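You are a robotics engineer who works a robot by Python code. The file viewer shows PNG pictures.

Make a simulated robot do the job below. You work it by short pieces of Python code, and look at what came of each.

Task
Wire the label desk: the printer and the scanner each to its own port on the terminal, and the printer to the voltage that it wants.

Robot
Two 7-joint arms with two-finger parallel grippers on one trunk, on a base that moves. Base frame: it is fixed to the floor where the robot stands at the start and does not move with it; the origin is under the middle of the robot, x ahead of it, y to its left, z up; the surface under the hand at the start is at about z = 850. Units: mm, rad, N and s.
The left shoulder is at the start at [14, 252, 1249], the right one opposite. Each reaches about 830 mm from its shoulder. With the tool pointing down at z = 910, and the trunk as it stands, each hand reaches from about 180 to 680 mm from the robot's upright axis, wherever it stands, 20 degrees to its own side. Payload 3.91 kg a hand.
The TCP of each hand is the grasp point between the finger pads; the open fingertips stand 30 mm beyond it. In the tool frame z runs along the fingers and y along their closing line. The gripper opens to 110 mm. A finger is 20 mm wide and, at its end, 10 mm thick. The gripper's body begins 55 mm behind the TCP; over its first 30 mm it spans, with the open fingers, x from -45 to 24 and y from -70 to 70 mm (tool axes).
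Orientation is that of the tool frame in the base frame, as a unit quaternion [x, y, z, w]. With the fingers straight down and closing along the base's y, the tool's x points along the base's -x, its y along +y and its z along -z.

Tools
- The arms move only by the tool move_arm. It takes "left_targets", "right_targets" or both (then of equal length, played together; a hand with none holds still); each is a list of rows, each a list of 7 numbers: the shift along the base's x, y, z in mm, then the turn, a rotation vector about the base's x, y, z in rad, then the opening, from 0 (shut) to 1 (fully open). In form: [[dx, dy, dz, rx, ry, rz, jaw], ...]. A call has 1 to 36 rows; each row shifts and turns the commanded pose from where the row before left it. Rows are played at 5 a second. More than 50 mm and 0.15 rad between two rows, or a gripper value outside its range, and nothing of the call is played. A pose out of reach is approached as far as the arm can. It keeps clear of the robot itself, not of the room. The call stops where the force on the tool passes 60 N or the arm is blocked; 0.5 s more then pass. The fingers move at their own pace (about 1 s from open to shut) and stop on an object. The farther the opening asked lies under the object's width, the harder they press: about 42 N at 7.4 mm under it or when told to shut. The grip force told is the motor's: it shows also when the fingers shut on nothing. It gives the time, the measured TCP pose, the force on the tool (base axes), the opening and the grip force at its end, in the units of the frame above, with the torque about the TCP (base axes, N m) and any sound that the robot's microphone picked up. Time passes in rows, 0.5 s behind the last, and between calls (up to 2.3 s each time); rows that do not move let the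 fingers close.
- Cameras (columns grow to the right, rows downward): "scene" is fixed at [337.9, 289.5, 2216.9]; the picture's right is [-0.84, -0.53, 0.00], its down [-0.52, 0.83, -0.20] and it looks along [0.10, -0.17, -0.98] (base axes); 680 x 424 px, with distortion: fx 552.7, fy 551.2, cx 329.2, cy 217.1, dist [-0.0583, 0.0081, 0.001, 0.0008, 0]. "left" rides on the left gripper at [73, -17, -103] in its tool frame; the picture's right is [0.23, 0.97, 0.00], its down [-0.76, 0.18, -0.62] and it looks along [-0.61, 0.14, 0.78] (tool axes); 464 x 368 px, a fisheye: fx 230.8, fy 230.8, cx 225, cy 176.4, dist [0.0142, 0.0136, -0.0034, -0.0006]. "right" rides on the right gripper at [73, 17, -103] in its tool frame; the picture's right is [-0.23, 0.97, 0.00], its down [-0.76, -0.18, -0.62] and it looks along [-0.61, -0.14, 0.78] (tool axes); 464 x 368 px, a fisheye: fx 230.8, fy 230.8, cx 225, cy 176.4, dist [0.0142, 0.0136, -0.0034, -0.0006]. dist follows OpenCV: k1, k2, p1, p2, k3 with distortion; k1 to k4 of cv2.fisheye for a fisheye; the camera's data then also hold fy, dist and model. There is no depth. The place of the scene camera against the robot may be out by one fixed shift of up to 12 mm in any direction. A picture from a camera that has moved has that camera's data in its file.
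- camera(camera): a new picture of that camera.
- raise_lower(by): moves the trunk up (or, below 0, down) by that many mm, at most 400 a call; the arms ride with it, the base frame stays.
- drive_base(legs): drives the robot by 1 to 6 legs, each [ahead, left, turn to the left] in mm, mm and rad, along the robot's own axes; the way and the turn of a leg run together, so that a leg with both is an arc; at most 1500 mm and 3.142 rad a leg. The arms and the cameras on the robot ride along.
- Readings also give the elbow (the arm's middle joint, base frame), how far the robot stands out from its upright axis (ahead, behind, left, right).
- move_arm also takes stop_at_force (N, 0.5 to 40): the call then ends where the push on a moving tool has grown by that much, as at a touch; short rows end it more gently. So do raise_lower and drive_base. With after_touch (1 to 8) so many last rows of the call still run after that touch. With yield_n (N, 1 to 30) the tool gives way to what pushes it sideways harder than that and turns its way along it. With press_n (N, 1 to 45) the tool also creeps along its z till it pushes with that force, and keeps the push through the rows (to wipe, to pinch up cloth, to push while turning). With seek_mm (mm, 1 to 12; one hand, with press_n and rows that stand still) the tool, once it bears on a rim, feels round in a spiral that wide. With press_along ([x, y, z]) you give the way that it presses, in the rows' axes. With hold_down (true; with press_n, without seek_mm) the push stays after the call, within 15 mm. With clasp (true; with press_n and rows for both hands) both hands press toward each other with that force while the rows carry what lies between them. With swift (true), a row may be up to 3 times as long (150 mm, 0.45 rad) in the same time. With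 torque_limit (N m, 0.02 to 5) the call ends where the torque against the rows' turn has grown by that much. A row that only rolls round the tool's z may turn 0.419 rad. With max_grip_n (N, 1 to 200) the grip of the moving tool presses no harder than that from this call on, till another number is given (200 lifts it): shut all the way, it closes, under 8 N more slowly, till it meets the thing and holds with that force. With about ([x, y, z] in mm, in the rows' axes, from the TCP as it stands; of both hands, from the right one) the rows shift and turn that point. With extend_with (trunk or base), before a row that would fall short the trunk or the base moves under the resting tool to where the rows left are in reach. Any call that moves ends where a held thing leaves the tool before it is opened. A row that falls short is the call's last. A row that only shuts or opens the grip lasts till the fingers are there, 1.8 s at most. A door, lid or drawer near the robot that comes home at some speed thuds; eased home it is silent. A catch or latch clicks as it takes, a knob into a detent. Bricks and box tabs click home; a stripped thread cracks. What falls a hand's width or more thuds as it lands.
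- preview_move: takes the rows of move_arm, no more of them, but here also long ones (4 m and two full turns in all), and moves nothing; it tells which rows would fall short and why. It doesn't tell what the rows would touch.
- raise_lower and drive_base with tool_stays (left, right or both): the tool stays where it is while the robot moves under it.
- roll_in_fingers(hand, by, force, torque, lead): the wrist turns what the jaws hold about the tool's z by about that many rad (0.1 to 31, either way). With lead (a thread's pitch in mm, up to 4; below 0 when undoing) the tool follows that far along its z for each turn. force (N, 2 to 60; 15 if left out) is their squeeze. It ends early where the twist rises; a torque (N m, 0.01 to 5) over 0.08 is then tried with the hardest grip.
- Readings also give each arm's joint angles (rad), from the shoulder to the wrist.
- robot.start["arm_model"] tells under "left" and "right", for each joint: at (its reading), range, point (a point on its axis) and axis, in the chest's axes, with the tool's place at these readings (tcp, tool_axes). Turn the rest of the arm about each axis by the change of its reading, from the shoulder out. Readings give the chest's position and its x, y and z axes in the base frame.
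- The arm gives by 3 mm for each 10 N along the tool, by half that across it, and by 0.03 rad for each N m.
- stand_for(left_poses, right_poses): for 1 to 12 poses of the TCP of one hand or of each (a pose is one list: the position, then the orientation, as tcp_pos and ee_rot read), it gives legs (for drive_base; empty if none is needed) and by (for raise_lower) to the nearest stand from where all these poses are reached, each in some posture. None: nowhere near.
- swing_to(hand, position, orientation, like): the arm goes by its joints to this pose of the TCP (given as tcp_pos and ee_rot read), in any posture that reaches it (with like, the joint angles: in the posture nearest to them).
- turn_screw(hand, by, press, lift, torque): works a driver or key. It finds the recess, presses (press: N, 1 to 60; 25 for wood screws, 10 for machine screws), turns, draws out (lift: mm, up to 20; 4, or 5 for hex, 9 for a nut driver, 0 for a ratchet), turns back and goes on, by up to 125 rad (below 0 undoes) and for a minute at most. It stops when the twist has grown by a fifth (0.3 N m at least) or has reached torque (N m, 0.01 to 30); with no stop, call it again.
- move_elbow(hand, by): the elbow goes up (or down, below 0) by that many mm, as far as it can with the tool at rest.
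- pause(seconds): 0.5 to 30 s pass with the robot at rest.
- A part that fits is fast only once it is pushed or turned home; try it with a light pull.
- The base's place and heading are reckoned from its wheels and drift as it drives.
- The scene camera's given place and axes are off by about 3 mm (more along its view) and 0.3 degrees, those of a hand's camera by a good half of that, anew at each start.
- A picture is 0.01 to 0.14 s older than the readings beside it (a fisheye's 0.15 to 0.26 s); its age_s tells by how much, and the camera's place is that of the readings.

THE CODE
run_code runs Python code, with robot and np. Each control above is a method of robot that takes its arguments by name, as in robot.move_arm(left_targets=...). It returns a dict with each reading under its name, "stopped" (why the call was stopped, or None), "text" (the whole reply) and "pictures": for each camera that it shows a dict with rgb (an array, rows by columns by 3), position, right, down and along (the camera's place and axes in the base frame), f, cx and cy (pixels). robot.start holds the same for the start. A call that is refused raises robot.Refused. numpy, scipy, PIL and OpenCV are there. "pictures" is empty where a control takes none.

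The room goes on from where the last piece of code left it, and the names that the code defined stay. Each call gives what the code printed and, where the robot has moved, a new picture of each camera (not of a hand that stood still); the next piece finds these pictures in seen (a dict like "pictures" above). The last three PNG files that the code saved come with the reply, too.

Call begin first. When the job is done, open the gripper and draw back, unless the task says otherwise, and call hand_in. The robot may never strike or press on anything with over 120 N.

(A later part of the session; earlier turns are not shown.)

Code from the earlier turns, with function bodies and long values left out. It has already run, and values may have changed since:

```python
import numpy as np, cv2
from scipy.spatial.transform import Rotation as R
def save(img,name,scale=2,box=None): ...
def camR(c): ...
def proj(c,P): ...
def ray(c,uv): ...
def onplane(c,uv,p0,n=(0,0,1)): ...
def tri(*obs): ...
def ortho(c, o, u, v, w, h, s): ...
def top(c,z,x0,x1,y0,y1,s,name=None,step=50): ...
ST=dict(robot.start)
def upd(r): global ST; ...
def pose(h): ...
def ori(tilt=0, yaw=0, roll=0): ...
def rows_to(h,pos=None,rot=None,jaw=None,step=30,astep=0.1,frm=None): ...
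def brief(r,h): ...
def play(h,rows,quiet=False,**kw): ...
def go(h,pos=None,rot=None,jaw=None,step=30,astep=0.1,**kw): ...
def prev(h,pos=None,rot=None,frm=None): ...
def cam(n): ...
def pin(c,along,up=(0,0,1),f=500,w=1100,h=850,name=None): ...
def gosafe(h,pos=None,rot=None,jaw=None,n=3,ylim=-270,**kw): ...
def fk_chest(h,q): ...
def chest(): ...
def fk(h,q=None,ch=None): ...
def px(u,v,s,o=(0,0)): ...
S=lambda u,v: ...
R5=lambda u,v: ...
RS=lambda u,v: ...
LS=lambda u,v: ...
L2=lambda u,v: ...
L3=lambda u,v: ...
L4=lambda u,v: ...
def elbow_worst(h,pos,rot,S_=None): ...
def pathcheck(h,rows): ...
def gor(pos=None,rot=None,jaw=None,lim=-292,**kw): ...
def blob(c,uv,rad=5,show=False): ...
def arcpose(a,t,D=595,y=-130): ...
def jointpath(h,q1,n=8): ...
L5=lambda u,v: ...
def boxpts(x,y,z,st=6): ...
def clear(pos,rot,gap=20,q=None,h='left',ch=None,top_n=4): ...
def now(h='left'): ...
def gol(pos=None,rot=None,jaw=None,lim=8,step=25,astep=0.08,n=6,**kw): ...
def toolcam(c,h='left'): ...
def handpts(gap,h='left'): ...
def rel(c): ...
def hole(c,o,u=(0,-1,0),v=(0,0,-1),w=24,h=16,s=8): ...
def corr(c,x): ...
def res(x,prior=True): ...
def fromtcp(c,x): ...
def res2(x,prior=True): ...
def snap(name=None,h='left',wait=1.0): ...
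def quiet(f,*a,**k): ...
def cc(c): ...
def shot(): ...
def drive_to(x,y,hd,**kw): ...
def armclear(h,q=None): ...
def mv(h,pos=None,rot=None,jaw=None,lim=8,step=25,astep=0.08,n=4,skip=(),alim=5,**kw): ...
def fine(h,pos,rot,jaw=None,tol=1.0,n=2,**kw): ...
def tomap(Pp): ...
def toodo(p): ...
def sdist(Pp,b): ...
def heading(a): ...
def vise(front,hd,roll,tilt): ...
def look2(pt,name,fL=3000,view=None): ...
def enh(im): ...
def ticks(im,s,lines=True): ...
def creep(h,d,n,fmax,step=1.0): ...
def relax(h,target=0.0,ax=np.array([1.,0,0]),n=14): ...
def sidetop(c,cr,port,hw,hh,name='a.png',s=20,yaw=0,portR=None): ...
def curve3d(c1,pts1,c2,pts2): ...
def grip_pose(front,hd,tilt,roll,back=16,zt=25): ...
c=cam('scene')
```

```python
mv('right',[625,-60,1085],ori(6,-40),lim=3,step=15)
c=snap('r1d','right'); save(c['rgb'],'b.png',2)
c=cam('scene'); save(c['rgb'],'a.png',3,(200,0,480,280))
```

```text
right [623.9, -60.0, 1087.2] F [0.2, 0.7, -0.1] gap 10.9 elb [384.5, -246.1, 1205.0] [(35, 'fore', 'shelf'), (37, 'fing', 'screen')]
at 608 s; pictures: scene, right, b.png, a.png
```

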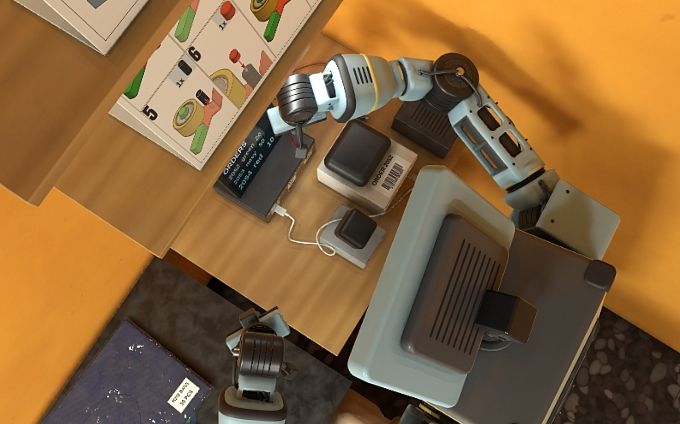

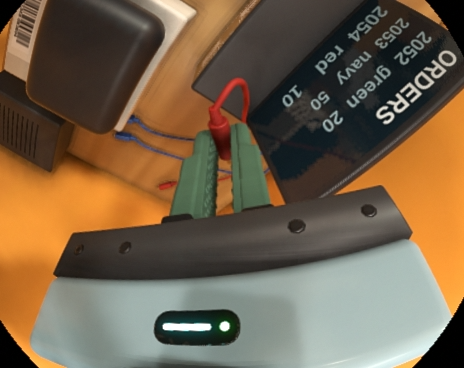

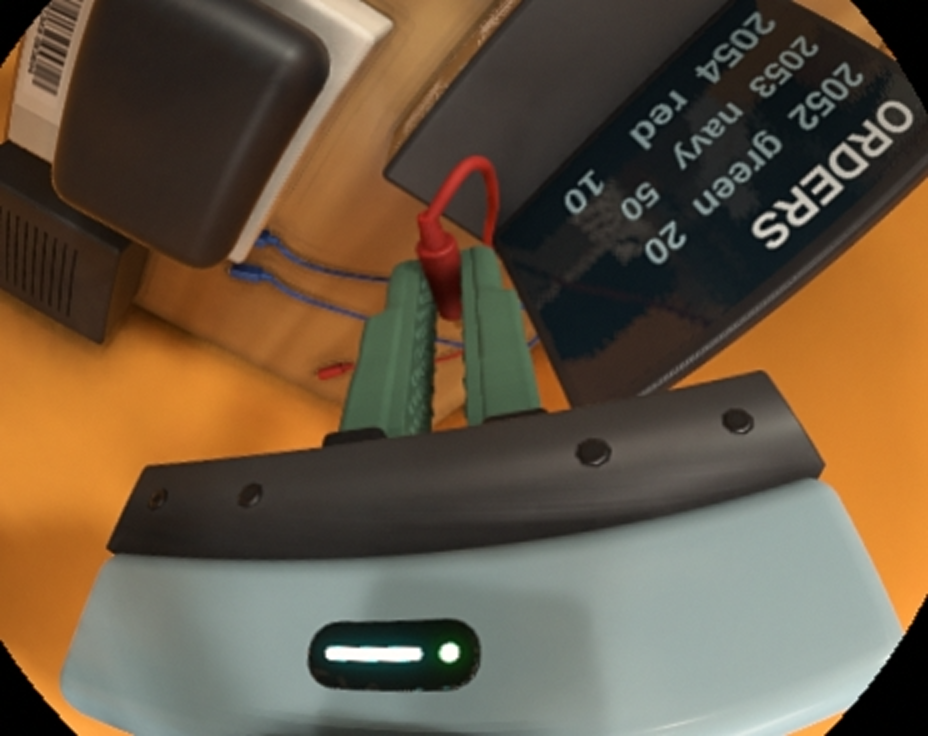

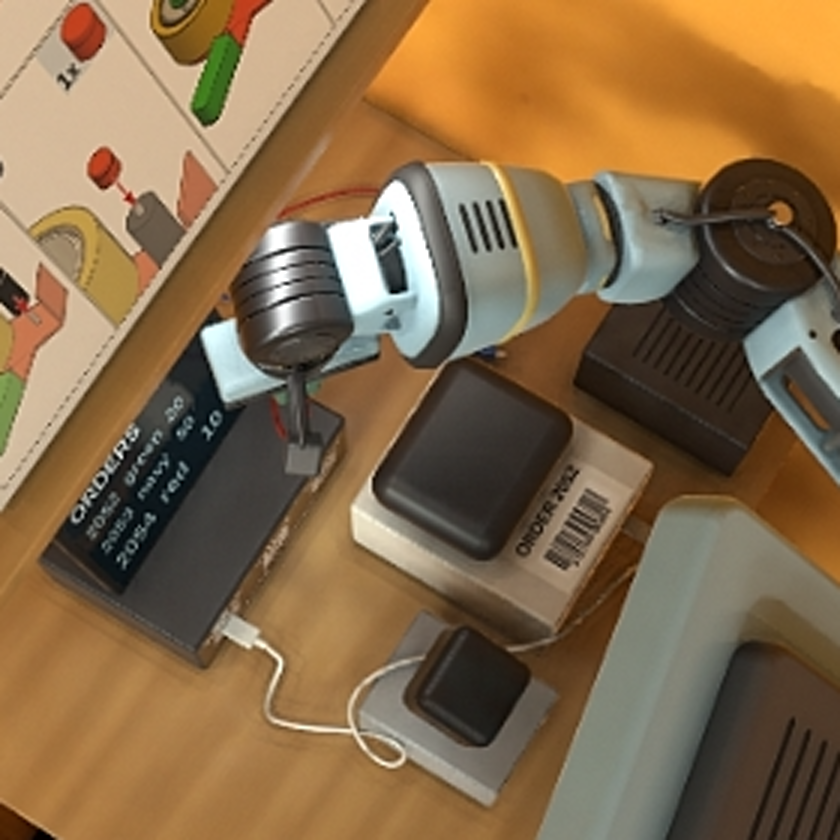

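```python
mv('right',[600,30,1088],ori(10,-40),lim=3,step=12)
c=snap('r1e','right'); save(c['rgb'],'b.png',2)
mv('right',[565,110,1090],ori(12,-40),lim=3,step=12)
c=snap('r1f','right'); save(c['rgb'],'c.png',2)
c=cam('scene'); save(c['rgb'],'a.png',3,(200,0,480,280))
```

```text
right [602.1, 31.8, 1087.8] F [-0.3, -0.8, -0.1] gap 10.9 elb [403.6, -196.5, 1213.0] [(39, 'fore', 'shelf'), (46, 'wrist', 'shelf')]
right [563.7, 109.6, 1086.5] F [0.3, 0.2, 0.1] gap 10.9 elb [405.6, -142.6, 1230.6] [(56, 'fore', 'shelf'), (64, 'wrist', 'shelf')]
at 615 s; pictures: scene, right, b.png, c.png, a.png
```

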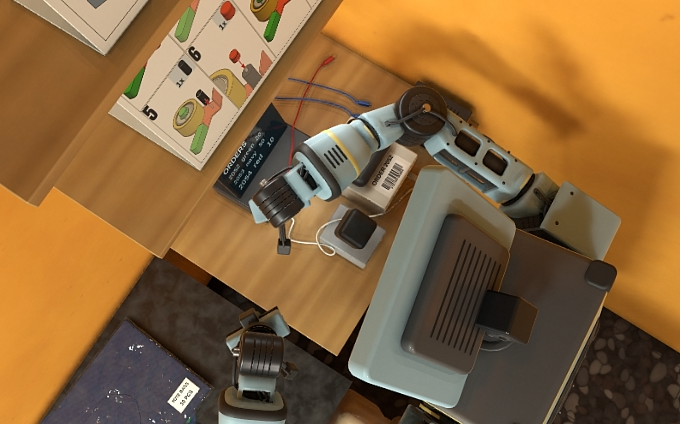

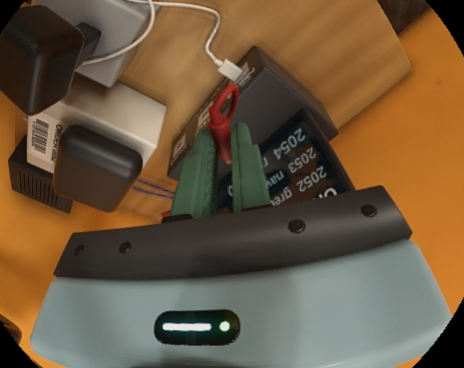

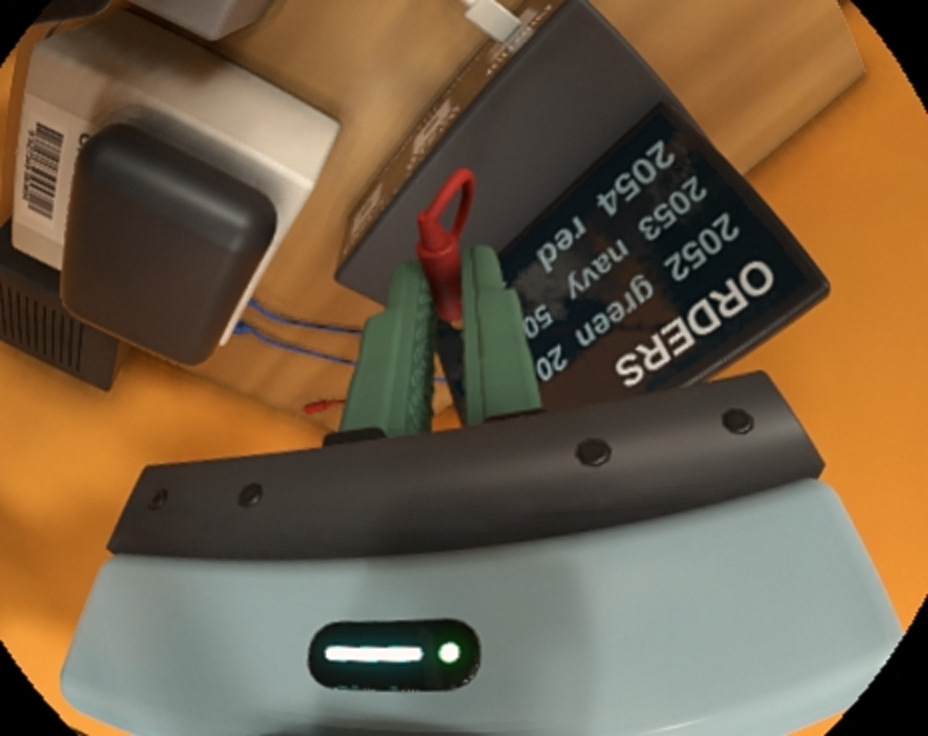

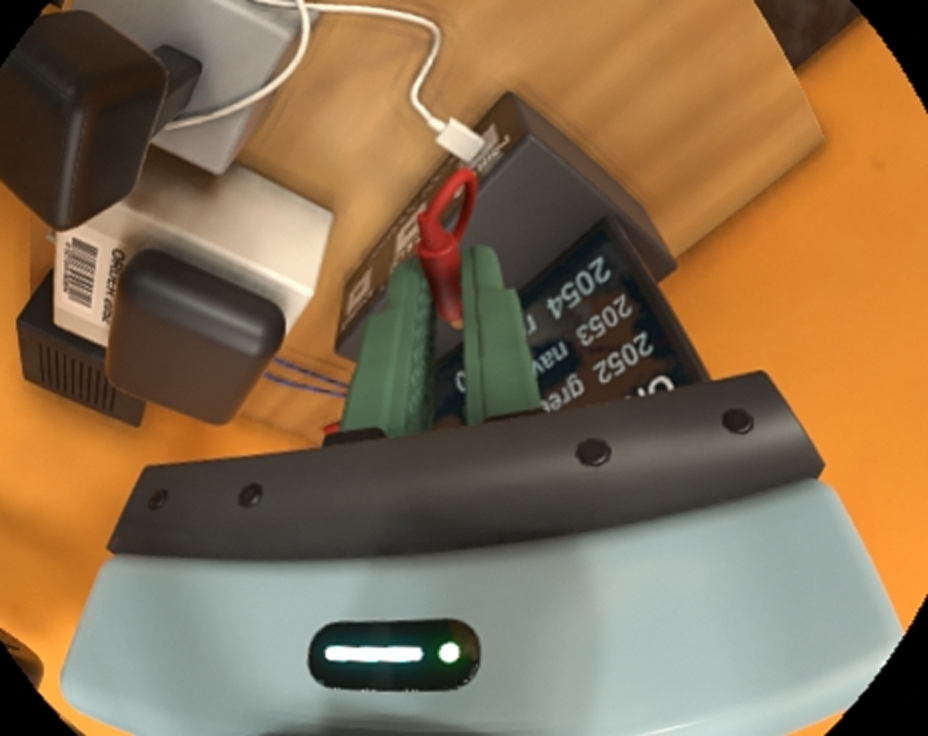

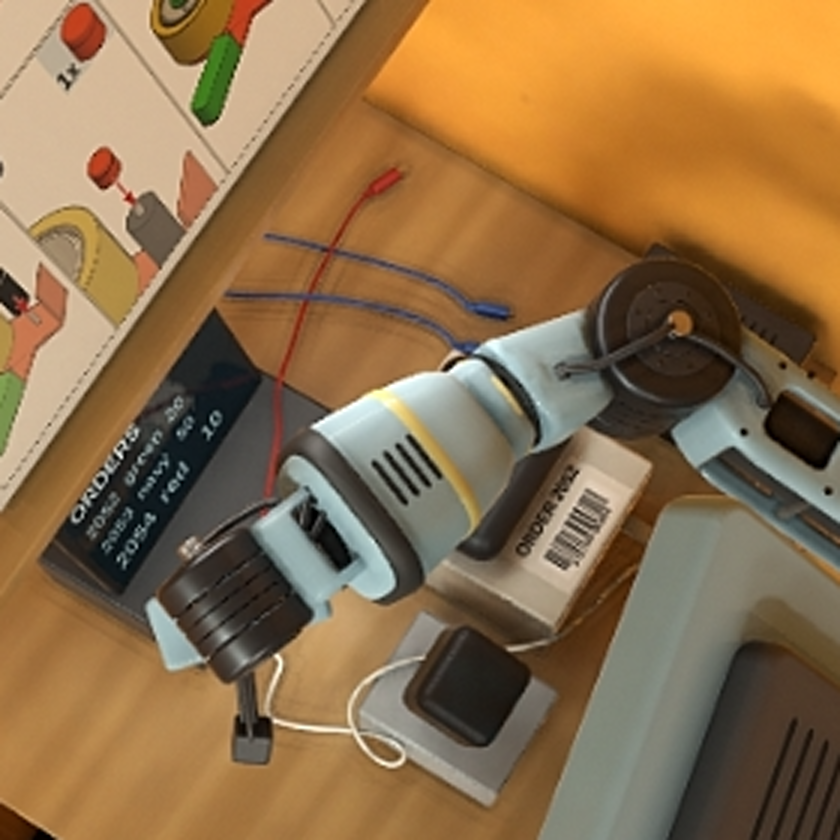

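```python
mv('left',[440,500,1120],ori(20,-20),step=25)
mv('right',[535,185,1115],ori(12,-25),lim=3,step=10)
c=snap('r1g','right'); save(c['rgb'],'c.png',2)
c=cam('scene'); save(c['rgb'],'a.png',3,(200,0,480,280))
```

```text
left [438.8, 498.8, 1119.8] F [-0.2, -1.2, -0.5] gap 0.1 elb [160.0, 702.3, 1184.7] [(147, 'upper', 'chair'), (172, 'fore', 'chair')]
right [535.0, 185.2, 1117.1] F [0.5, -0.6, -0.2] gap 10.9 elb [399.6, -85.7, 1244.3] [(59, 'fore', 'shelf'), (67, 'wrist', 'shelf')]
at 621 s; pictures: scene, right, left, c.png, a.png
```

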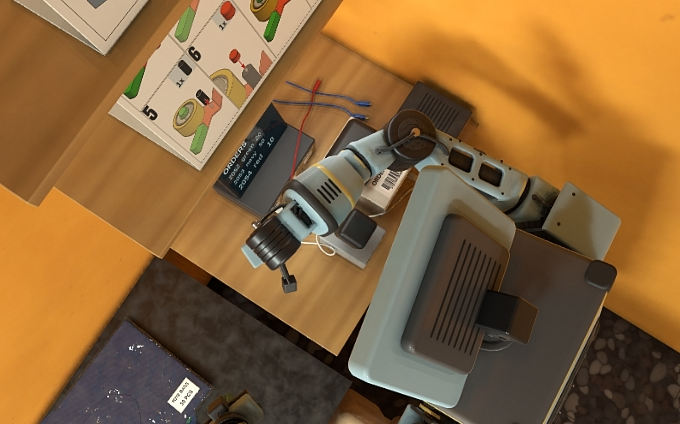

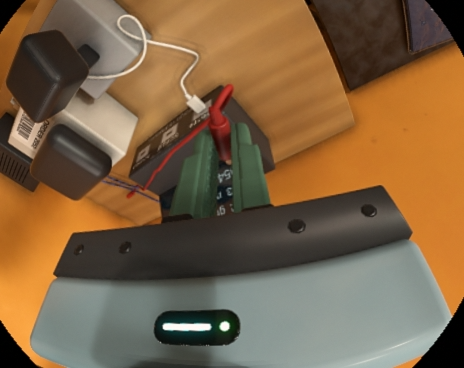

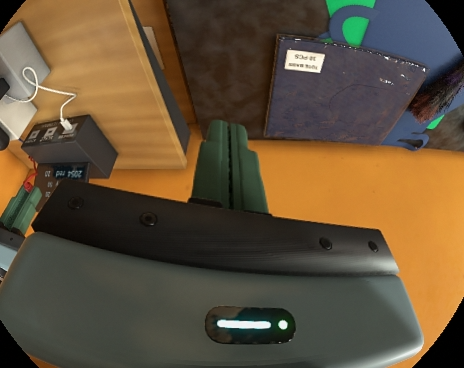

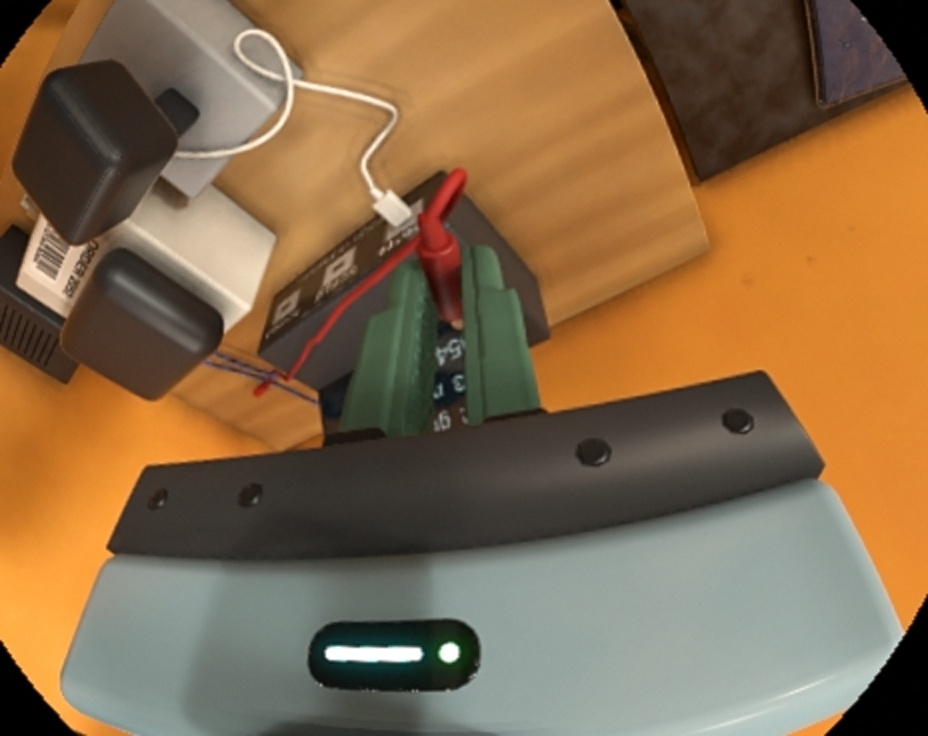

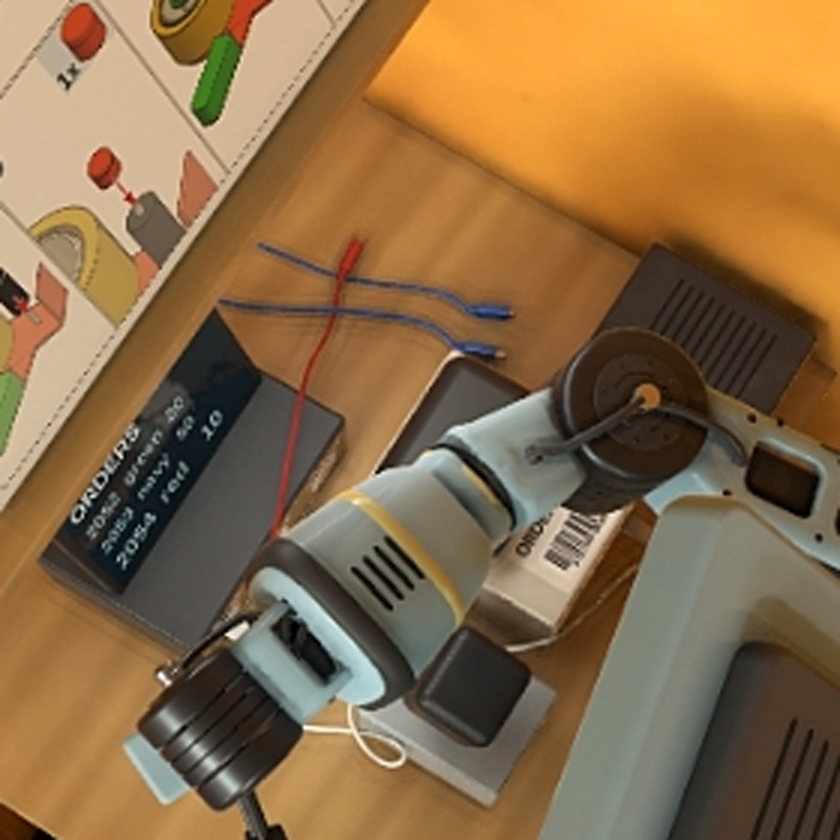

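```python
mv('right',[520,228,1118],ori(12,-20),lim=3,step=6)
upd(robot.pause(seconds=1))
c=cam('scene'); save(c['rgb'],'a.png',6,(260,50,400,170))
```

```text
right [518.8, 228.1, 1120.1] F [-0.4, -0.9, -0.4] gap 10.9 elb [394.0, -50.0, 1241.4] [(73, 'fore', 'shelf'), (80, 'wrist', 'shelf')]
at 625 s; pictures: scene, right, a.png
```

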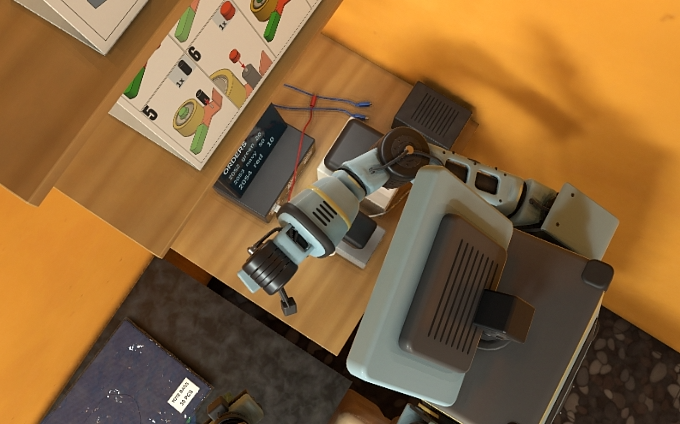

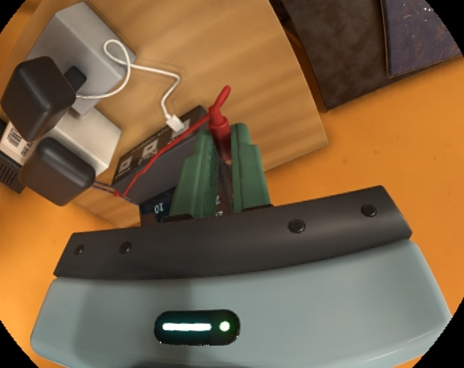

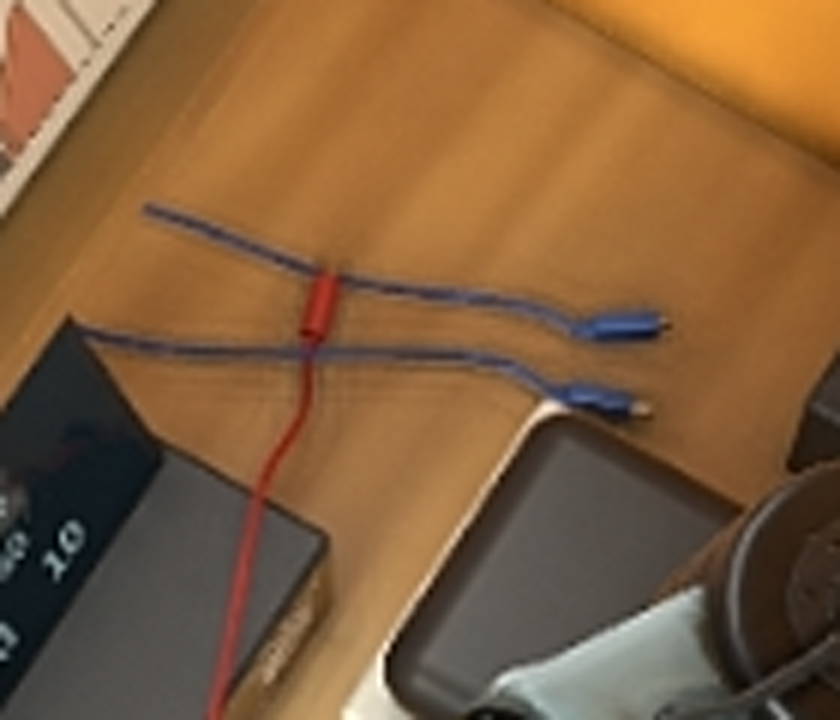

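```python
mv('right',[506,262,1118],ori(12,-15),lim=3,step=5)
upd(robot.pause(seconds=1))
c=cam('scene'); save(c['rgb'],'a.png',6,(260,50,400,170))
```

```text
right [508.7, 263.6, 1115.4] F [1.2, -0.6, -0.3] gap 10.9 elb [391.7, -16.9, 1229.2] [(86, 'fore', 'shelf'), (93, 'wrist', 'shelf')]
at 629 s; pictures: scene, right, a.png
```

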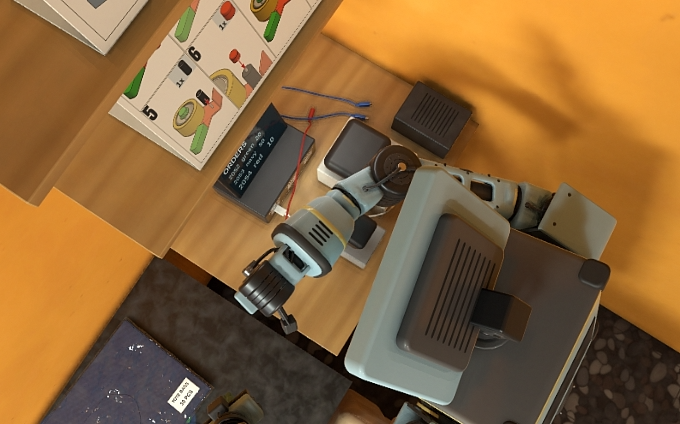

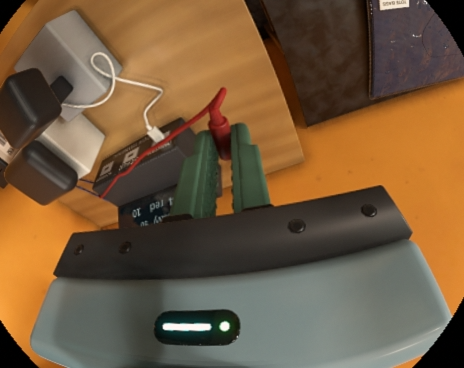

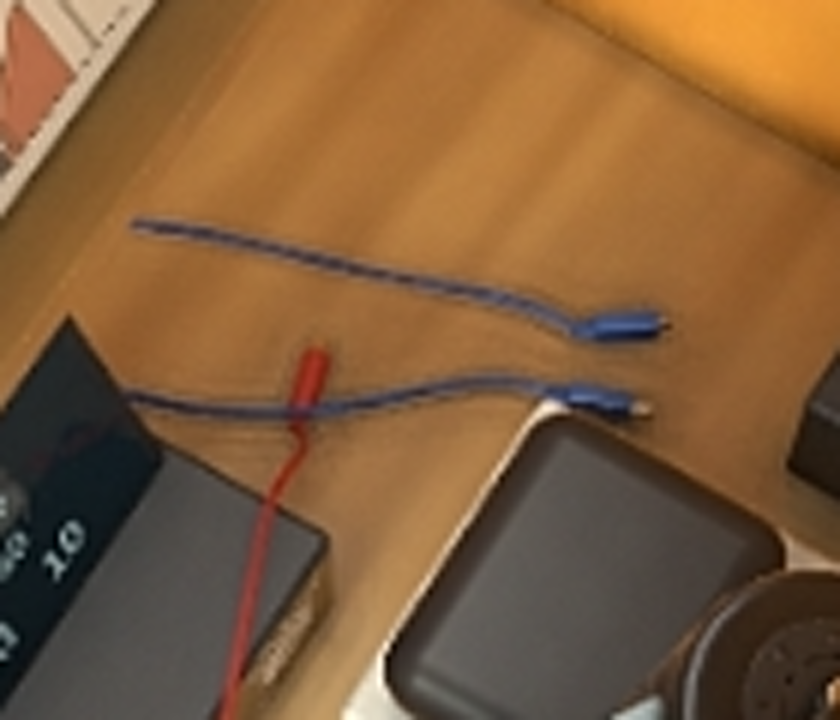

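```python
mv('right',[490,292,1135],ori(12,-10),lim=3,step=5)
upd(robot.pause(seconds=1))
c=cam('scene'); save(c['rgb'],'a.png',6,(260,50,400,170))
```

```text
NOT MOVED right hand would fall short: row 1, 2, 3, 4, 5, 6, 7, 8 (row 1: the arm would meet the robot's body; short by 3.0 mm and 0.0 rad; no clear posture reaches the last pose from here; it does with the base 71.0 mm ahead and 71.0 to the left; it does with the tool turned by [0.209, 0.157, 0.035] rad about the base axes; with extend_with the robot looks for a place from which the rows are in reach)
Traceback (most recent call last):
  File "code100", line 1, in <module>
    mv('right',[490,292,1135],ori(12,-10),lim=3,step=5)
    ~~^^^^^^^^^^^^^^^^^^^^^^^^^^^^^^^^^^^^^^^^^^^^^^^^^
  File "code52", line 17, in mv
    if 'every row' not in t: print('NOT MOVED',t); raise RuntimeError('reach')
                                                   ^^^^^^^^^^^^^^^^^^^^^^^^^^^
RuntimeError: reach
at 629 s; pictures: scene
```

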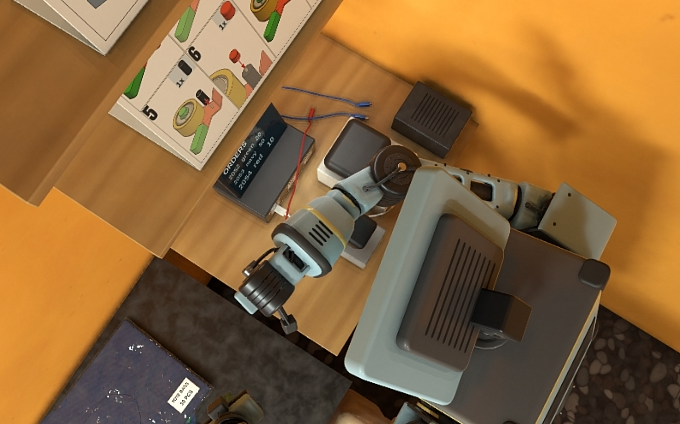

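```python
p,rt=pose('right'); W=p-190*rt.as_matrix()[:,2]
r2=R.from_rotvec([0.2,0,0])*rt
p2=W+np.array([3,-5,10])+190*r2.as_matrix()[:,2]; print(p2)
mv('right',p2,r2,lim=3,step=5)
upd(robot.pause(seconds=1))
c=cam('scene'); save(c['rgb'],'a.png',6,(260,50,400,170))
```

```text
[ 511.5         295.3072484  1126.63778431]
right [510.3, 292.6, 1128.8] F [0.4, -0.1, -0.1] gap 10.9 elb [392.3, -20.6, 1234.1] [(77, 'fore', 'shelf'), (85, 'wrist', 'shelf')]
at 632 s; pictures: scene, right, a.png
```

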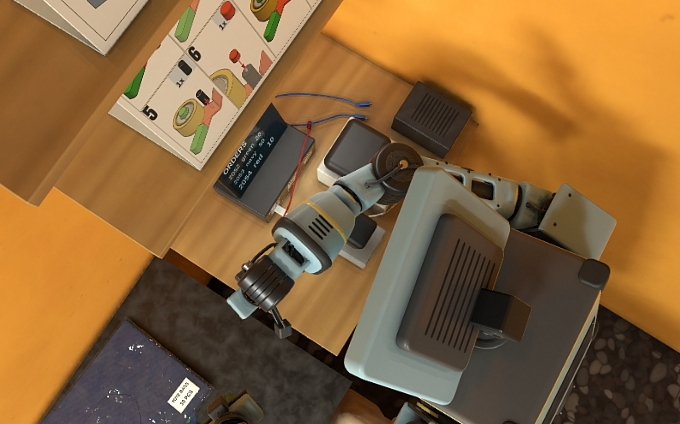

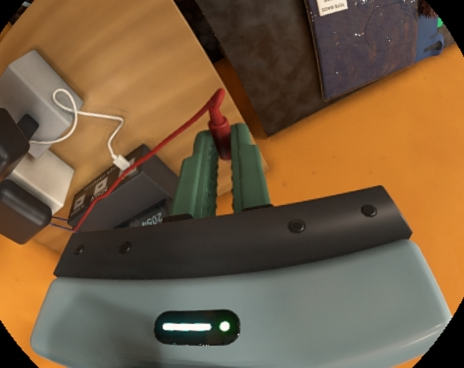

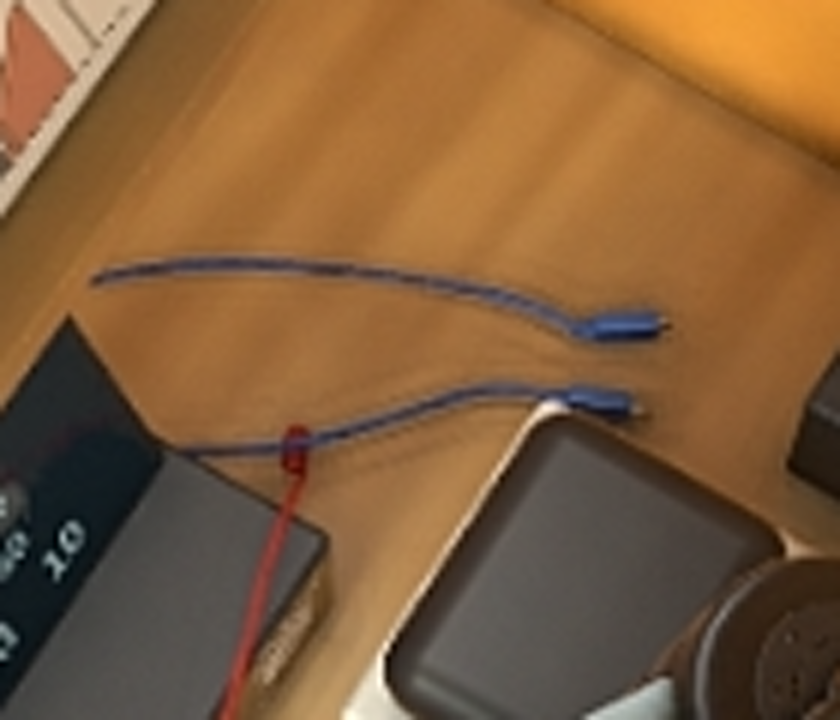

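```python
p,rt=pose('right'); W=p-190*rt.as_matrix()[:,2]
r2=R.from_rotvec([0.13,0,0])*rt
p2=W+np.array([0,0,6])+190*r2.as_matrix()[:,2]; print(p2)
mv('right',p2,r2,lim=3,step=5)
upd(robot.pause(seconds=1))
c=cam('scene'); save(c['rgb'],'a.png',6,(260,50,400,170))
c=snap('r1h','right',0); save(c['rgb'],'b.png',5,(20,140,200,300))
```

```text
[ 510.3         316.0322961  1139.75579933]
NOT MOVED right hand would fall short: row 6 (row 6: the arm would meet the robot's body; short by 4.0 mm and 0.017 rad; another posture of the arm reaches the last pose; with extend_with the robot looks for a place from which the rows are in reach)
Traceback (most recent call last):
  File "code102", line 4, in <module>
    mv('right',p2,r2,lim=3,step=5)
    ~~^^^^^^^^^^^^^^^^^^^^^^^^^^^^
  File "code52", line 17, in mv
    if 'every row' not in t: print('NOT MOVED',t); raise RuntimeError('reach')
                                                   ^^^^^^^^^^^^^^^^^^^^^^^^^^^
RuntimeError: reach
at 632 s; pictures: scene
```

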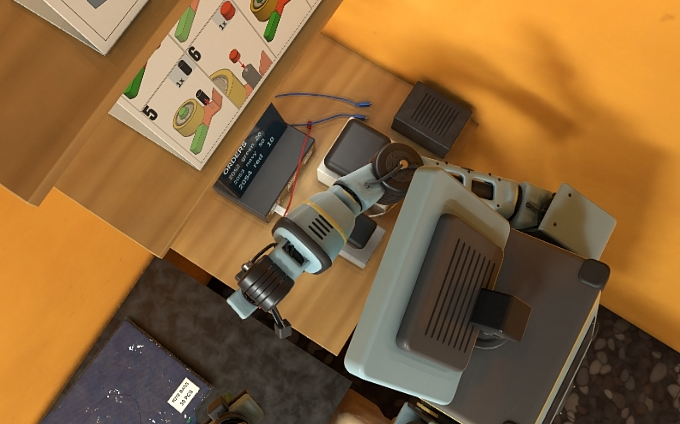

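```python
p,rt=pose('right'); W=p-190*rt.as_matrix()[:,2]
r2=R.from_rotvec([0.17,0,0])*rt
p2=W+np.array([6,-8,6])+190*r2.as_matrix()[:,2]; print(p2)
mv('right',p2,r2,lim=3,step=5)
upd(robot.pause(seconds=1))
c=cam('scene'); save(c['rgb'],'a.png',6,(260,50,400,170))
c=snap('r1h','right',0); save(c['rgb'],'b.png',5,(20,140,200,300))
```

```text
[ 516.3         315.14737287 1141.95520504]
right [515.0, 317.2, 1141.6] F [0.1, -0.6, -0.4] gap 10.9 elb [393.0, -24.4, 1229.2] [(72, 'fore', 'shelf'), (78, 'wrist', 'shelf')]
at 636 s; pictures: scene, right, a.png, b.png
```

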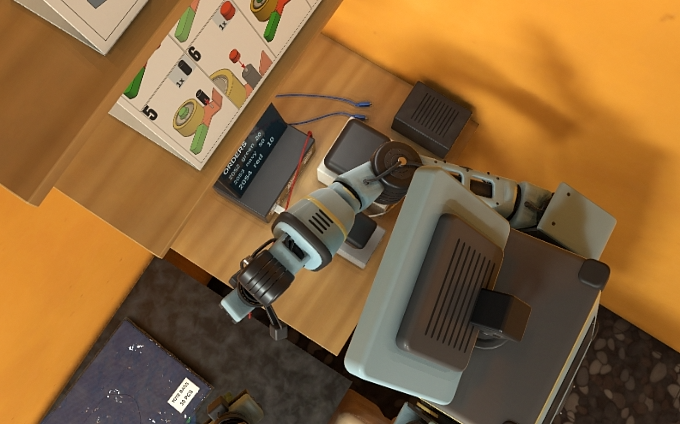

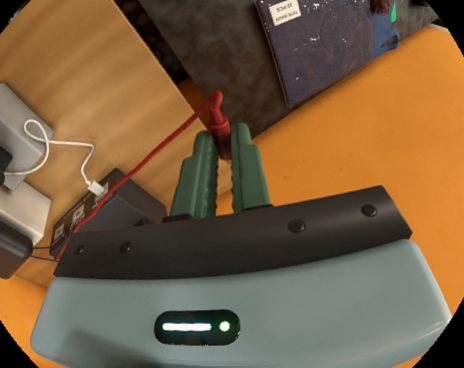

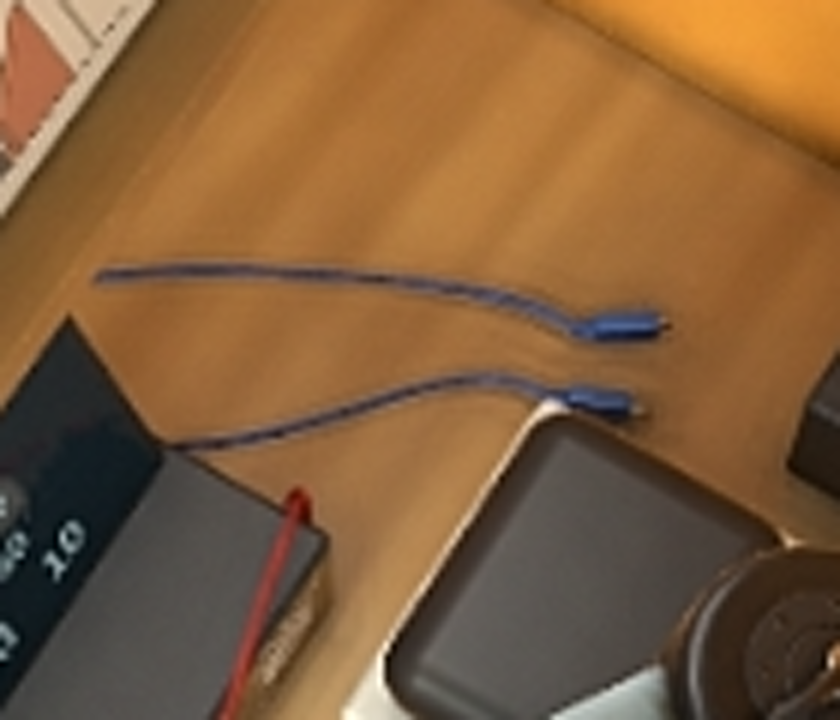

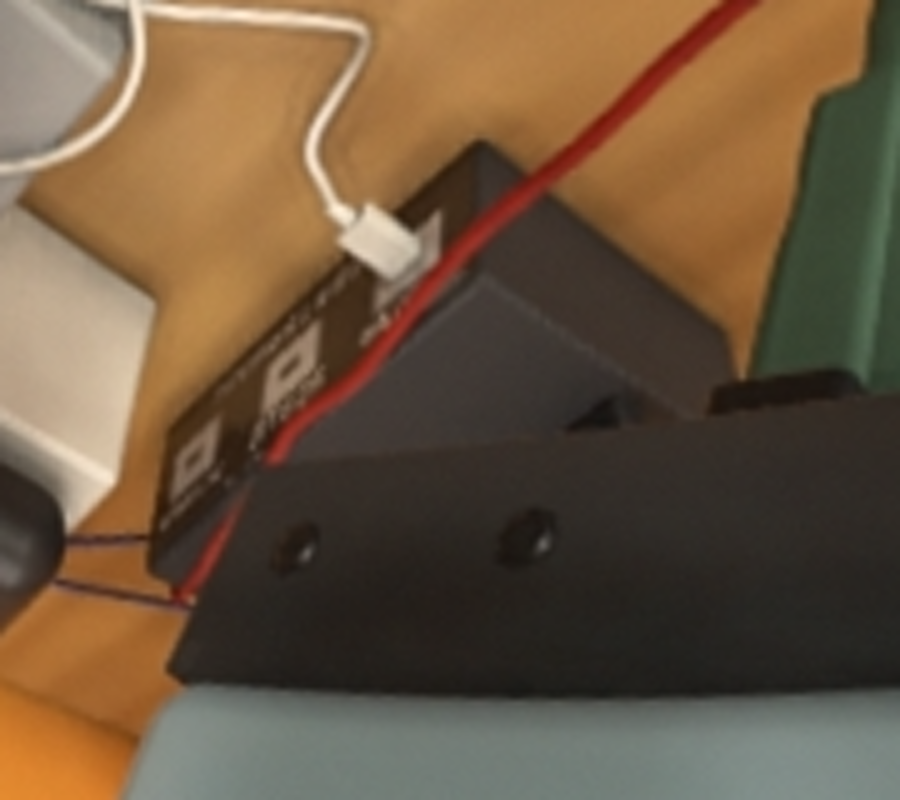

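```python
mv('right',[525,250,1210],ori(25,5),lim=10,step=12)
mv('right',[530,170,1280],ori(40,10),lim=10,step=12)
c=snap('r1i','right'); save(c['rgb'],'b.png',2)
c=cam('scene'); save(c['rgb'],'a.png',3,(200,40,480,320))
```

```text
right [524.3, 249.9, 1208.5] F [-0.5, 0.0, 0.4] gap 10.9 elb [376.3, -44.1, 1289.7] [(84, 'wrist', 'shelf'), (88, 'fore', 'shelf')]
right [531.2, 170.7, 1281.3] F [-0.5, -0.3, -0.6] gap 10.9 elb [372.1, -135.7, 1324.7] [(65, 'body', 'shelf'), (102, 'wrist', 'shelf')]
at 643 s; pictures: scene, right, b.png, a.png
```

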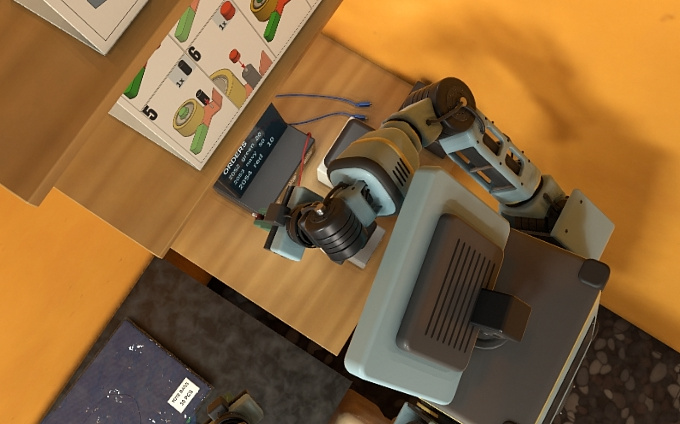

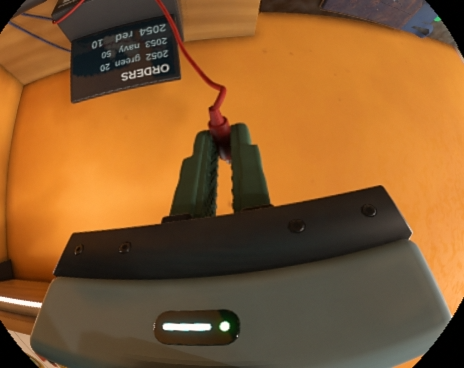

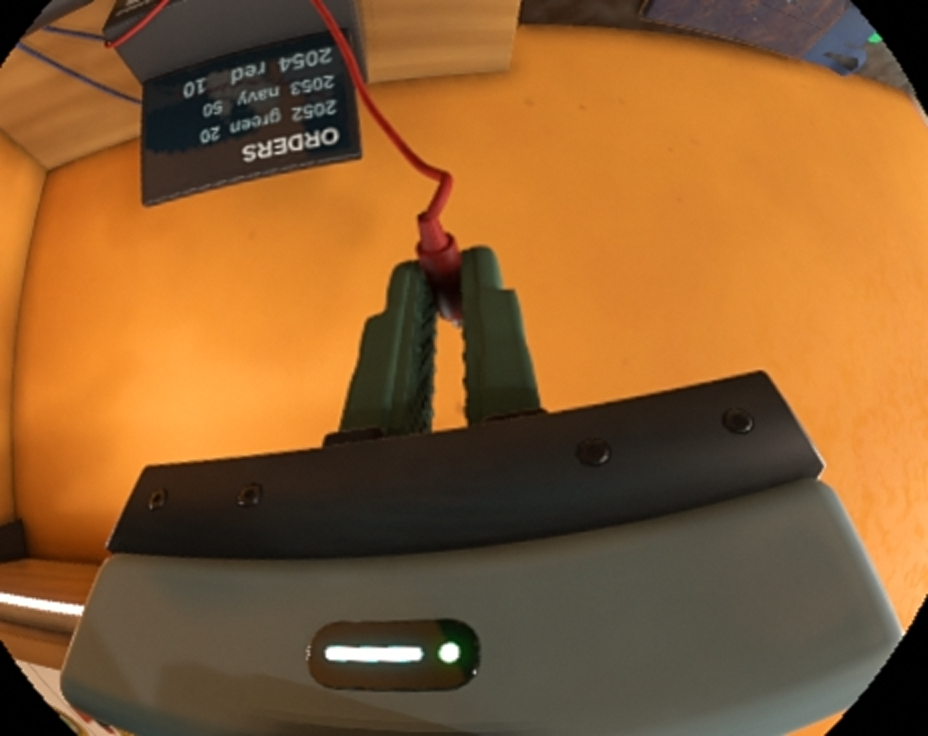

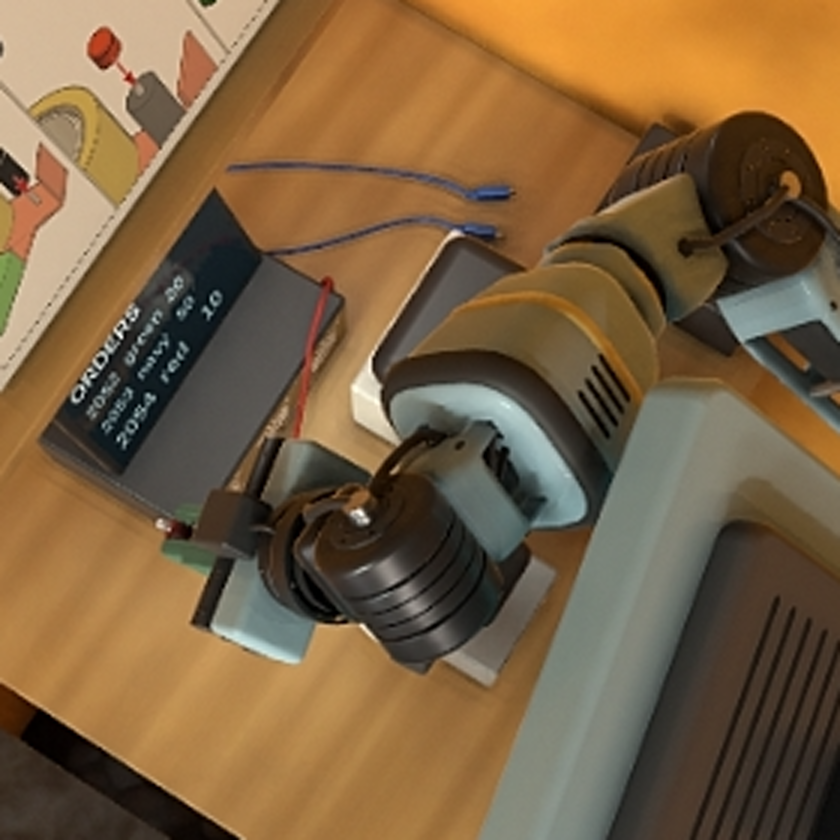

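```python
mv('left',[470,470,1080],ori(70,-70),step=25)
mv('right',[530,90,1345],ori(45,10),lim=10,step=12)
c=snap('l1','left'); save(c['rgb'],'b.png',2)
c=cam('scene'); save(c['rgb'],'a.png',3,(200,40,480,320))
```

```text
left [470.8, 470.7, 1079.8] F [-0.6, 0.1, -0.2] gap 0.1 elb [109.8, 716.2, 1152.5] [(133, 'fore', 'chair'), (137, 'upper', 'chair')]
right [530.9, 88.7, 1345.6] F [1.2, 1.1, 0.2] gap 10.9 elb [388.0, -173.3, 1279.9] [(61, 'fing', 'shelf'), (65, 'body', 'shelf')]
at 653 s; pictures: scene, right, left, b.png, a.png
```

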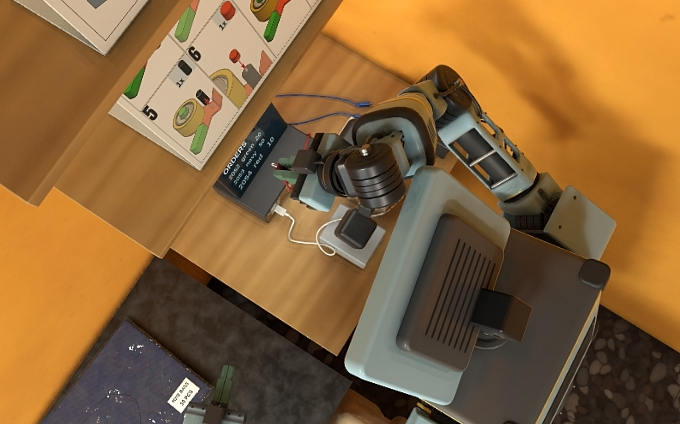

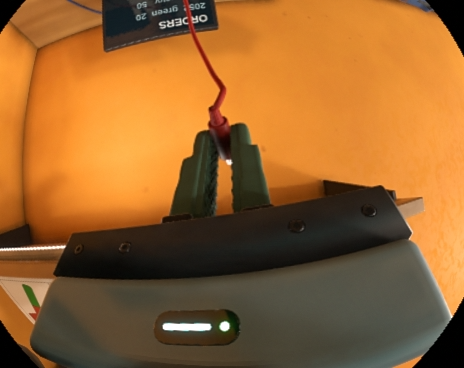

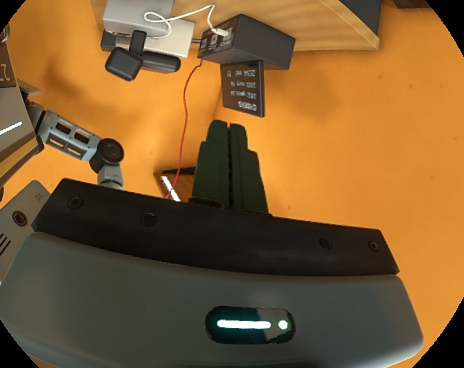

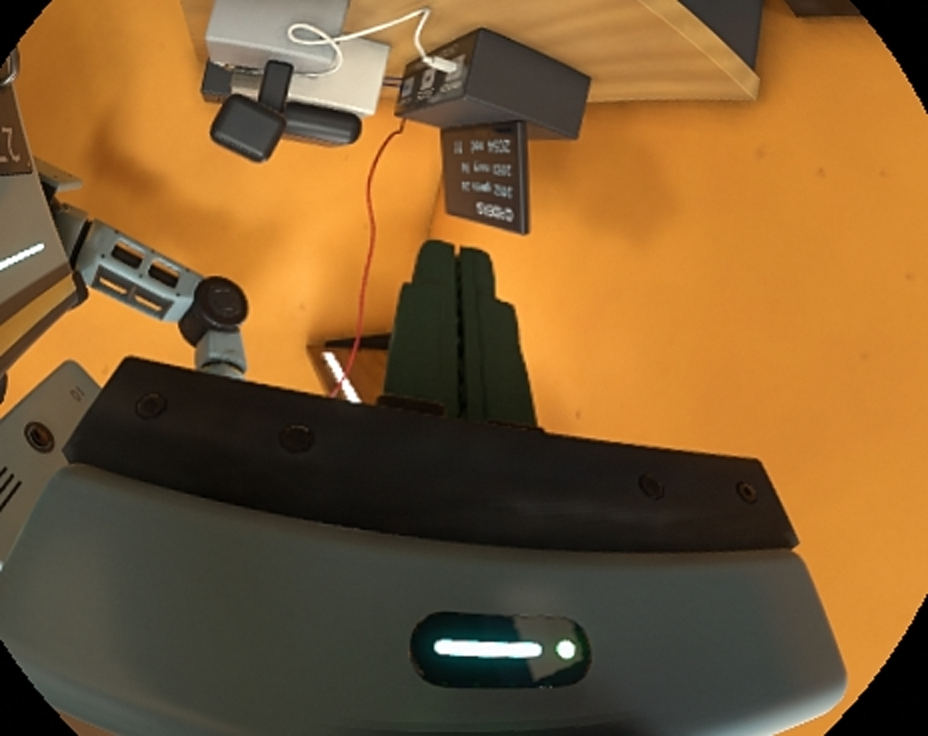

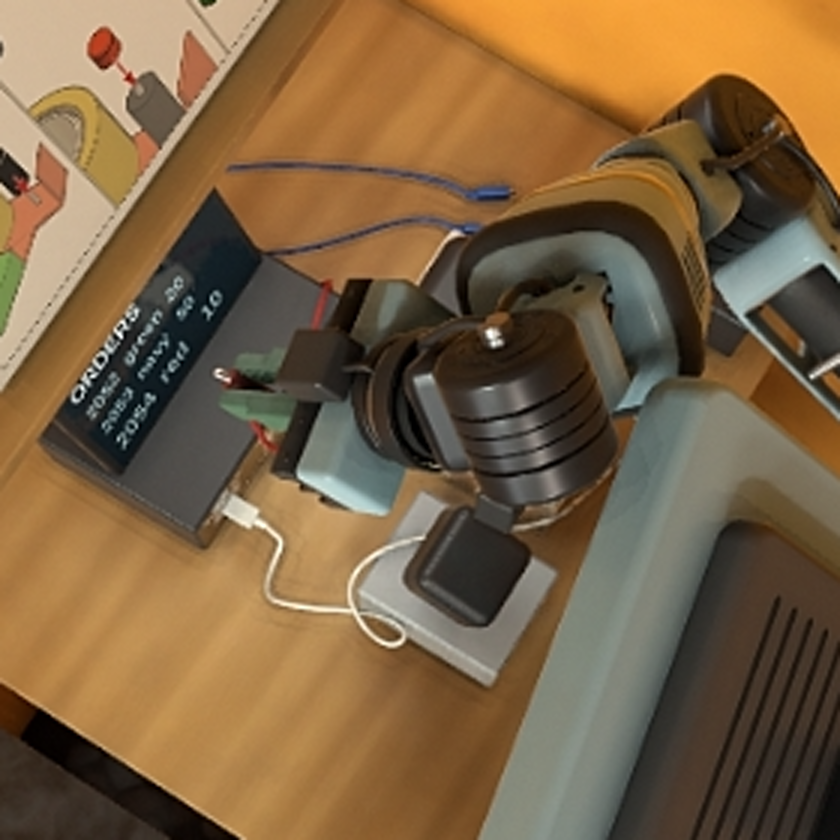

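```python
mv('right',[530,20,1410],ori(60,10),lim=10,step=8)
c=snap('l1','left'); save(c['rgb'],'a.png',4,(60,0,300,200))
mv('right',[530,-5,1470],ori(70,10),lim=10,step=5)
c=snap('l2','left'); save(c['rgb'],'b.png',4,(60,0,300,200))
```

```text
NOT MOVED right hand would fall short: row 5, 6 (row 5: the arm would meet the robot's body; short by 7.0 mm and 0.017 rad; another posture of the arm reaches the last pose; with extend_with the robot looks for a place from which the rows are in reach)
Traceback (most recent call last):
  File "code106", line 1, in <module>
    mv('right',[530,20,1410],ori(60,10),lim=10,step=8)
    ~~^^^^^^^^^^^^^^^^^^^^^^^^^^^^^^^^^^^^^^^^^^^^^^^^
  File "code52", line 17, in mv
    if 'every row' not in t: print('NOT MOVED',t); raise RuntimeError('reach')
                                                   ^^^^^^^^^^^^^^^^^^^^^^^^^^^
RuntimeError: reach
at 653 s; pictures: scene
```

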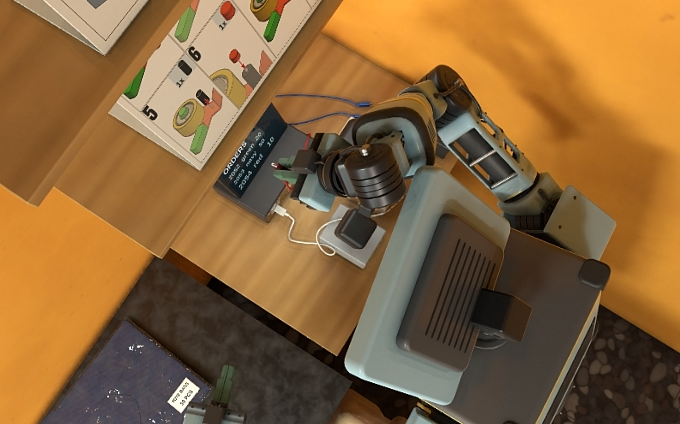

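```python
def chain(h,wps,step=25,astep=0.1):
    frm=pose(h); rows=[]; idx=[]
    for p_,r_ in wps:
        rows+=rows_to(h,p_,r_,None,step,astep,frm); frm=(np.array(p_,float),r_); idx.append(len(rows))
    t=robot.preview_move(**{h+'_targets':[[float(x) for x in q] for q in rows[:36]]})['text']
    return idx,t[:330],(min(y for D,y in pathcheck(h,rows)) if h=='right' else None)
for hd in (30,45,60):
  for tl in (55,70):
    print(hd,tl,chain('right',[([535,40,1410],ori(tl-8,hd)),([535,20,1510],ori(tl,hd)),([500,220,1510],ori(tl,hd+10))]))
```

```text
30 55 ([4, 9, 18], "right hand would fall short: row 18 (row 18: the arm would meet the robot's body; short by 18.0 mm and 0.017 rad; the last pose is in reach with the trunk moved by 100.0 mm; with extend_with the robot looks for a place from which the rows are in reach)", -260)
30 70 ([5, 10, 19], "right hand would fall short: row 17, 19 (row 17: the arm would meet the robot's body; short by 11.0 mm and 0.017 rad; the last pose is in reach with the trunk moved by -50.0 mm; with extend_with the robot looks for a place from which the rows are in reach)", -296)
45 55 ([7, 12, 21], 'every row is in reach', -270)
45 70 ([7, 12, 21], "right hand would fall short: row 21 (row 21: the arm would meet the robot's body; short by 10.0 mm and 0.0 rad; another posture of the arm reaches the last pose; with extend_with the robot looks for a place from which the rows are in reach)", -310)
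60 55 ([9, 14, 23], 'every row is in reach', -271)
60 70 ([10, 15, 24], 'every row is in reach', -311)
at 653 s; pictures: scene
```

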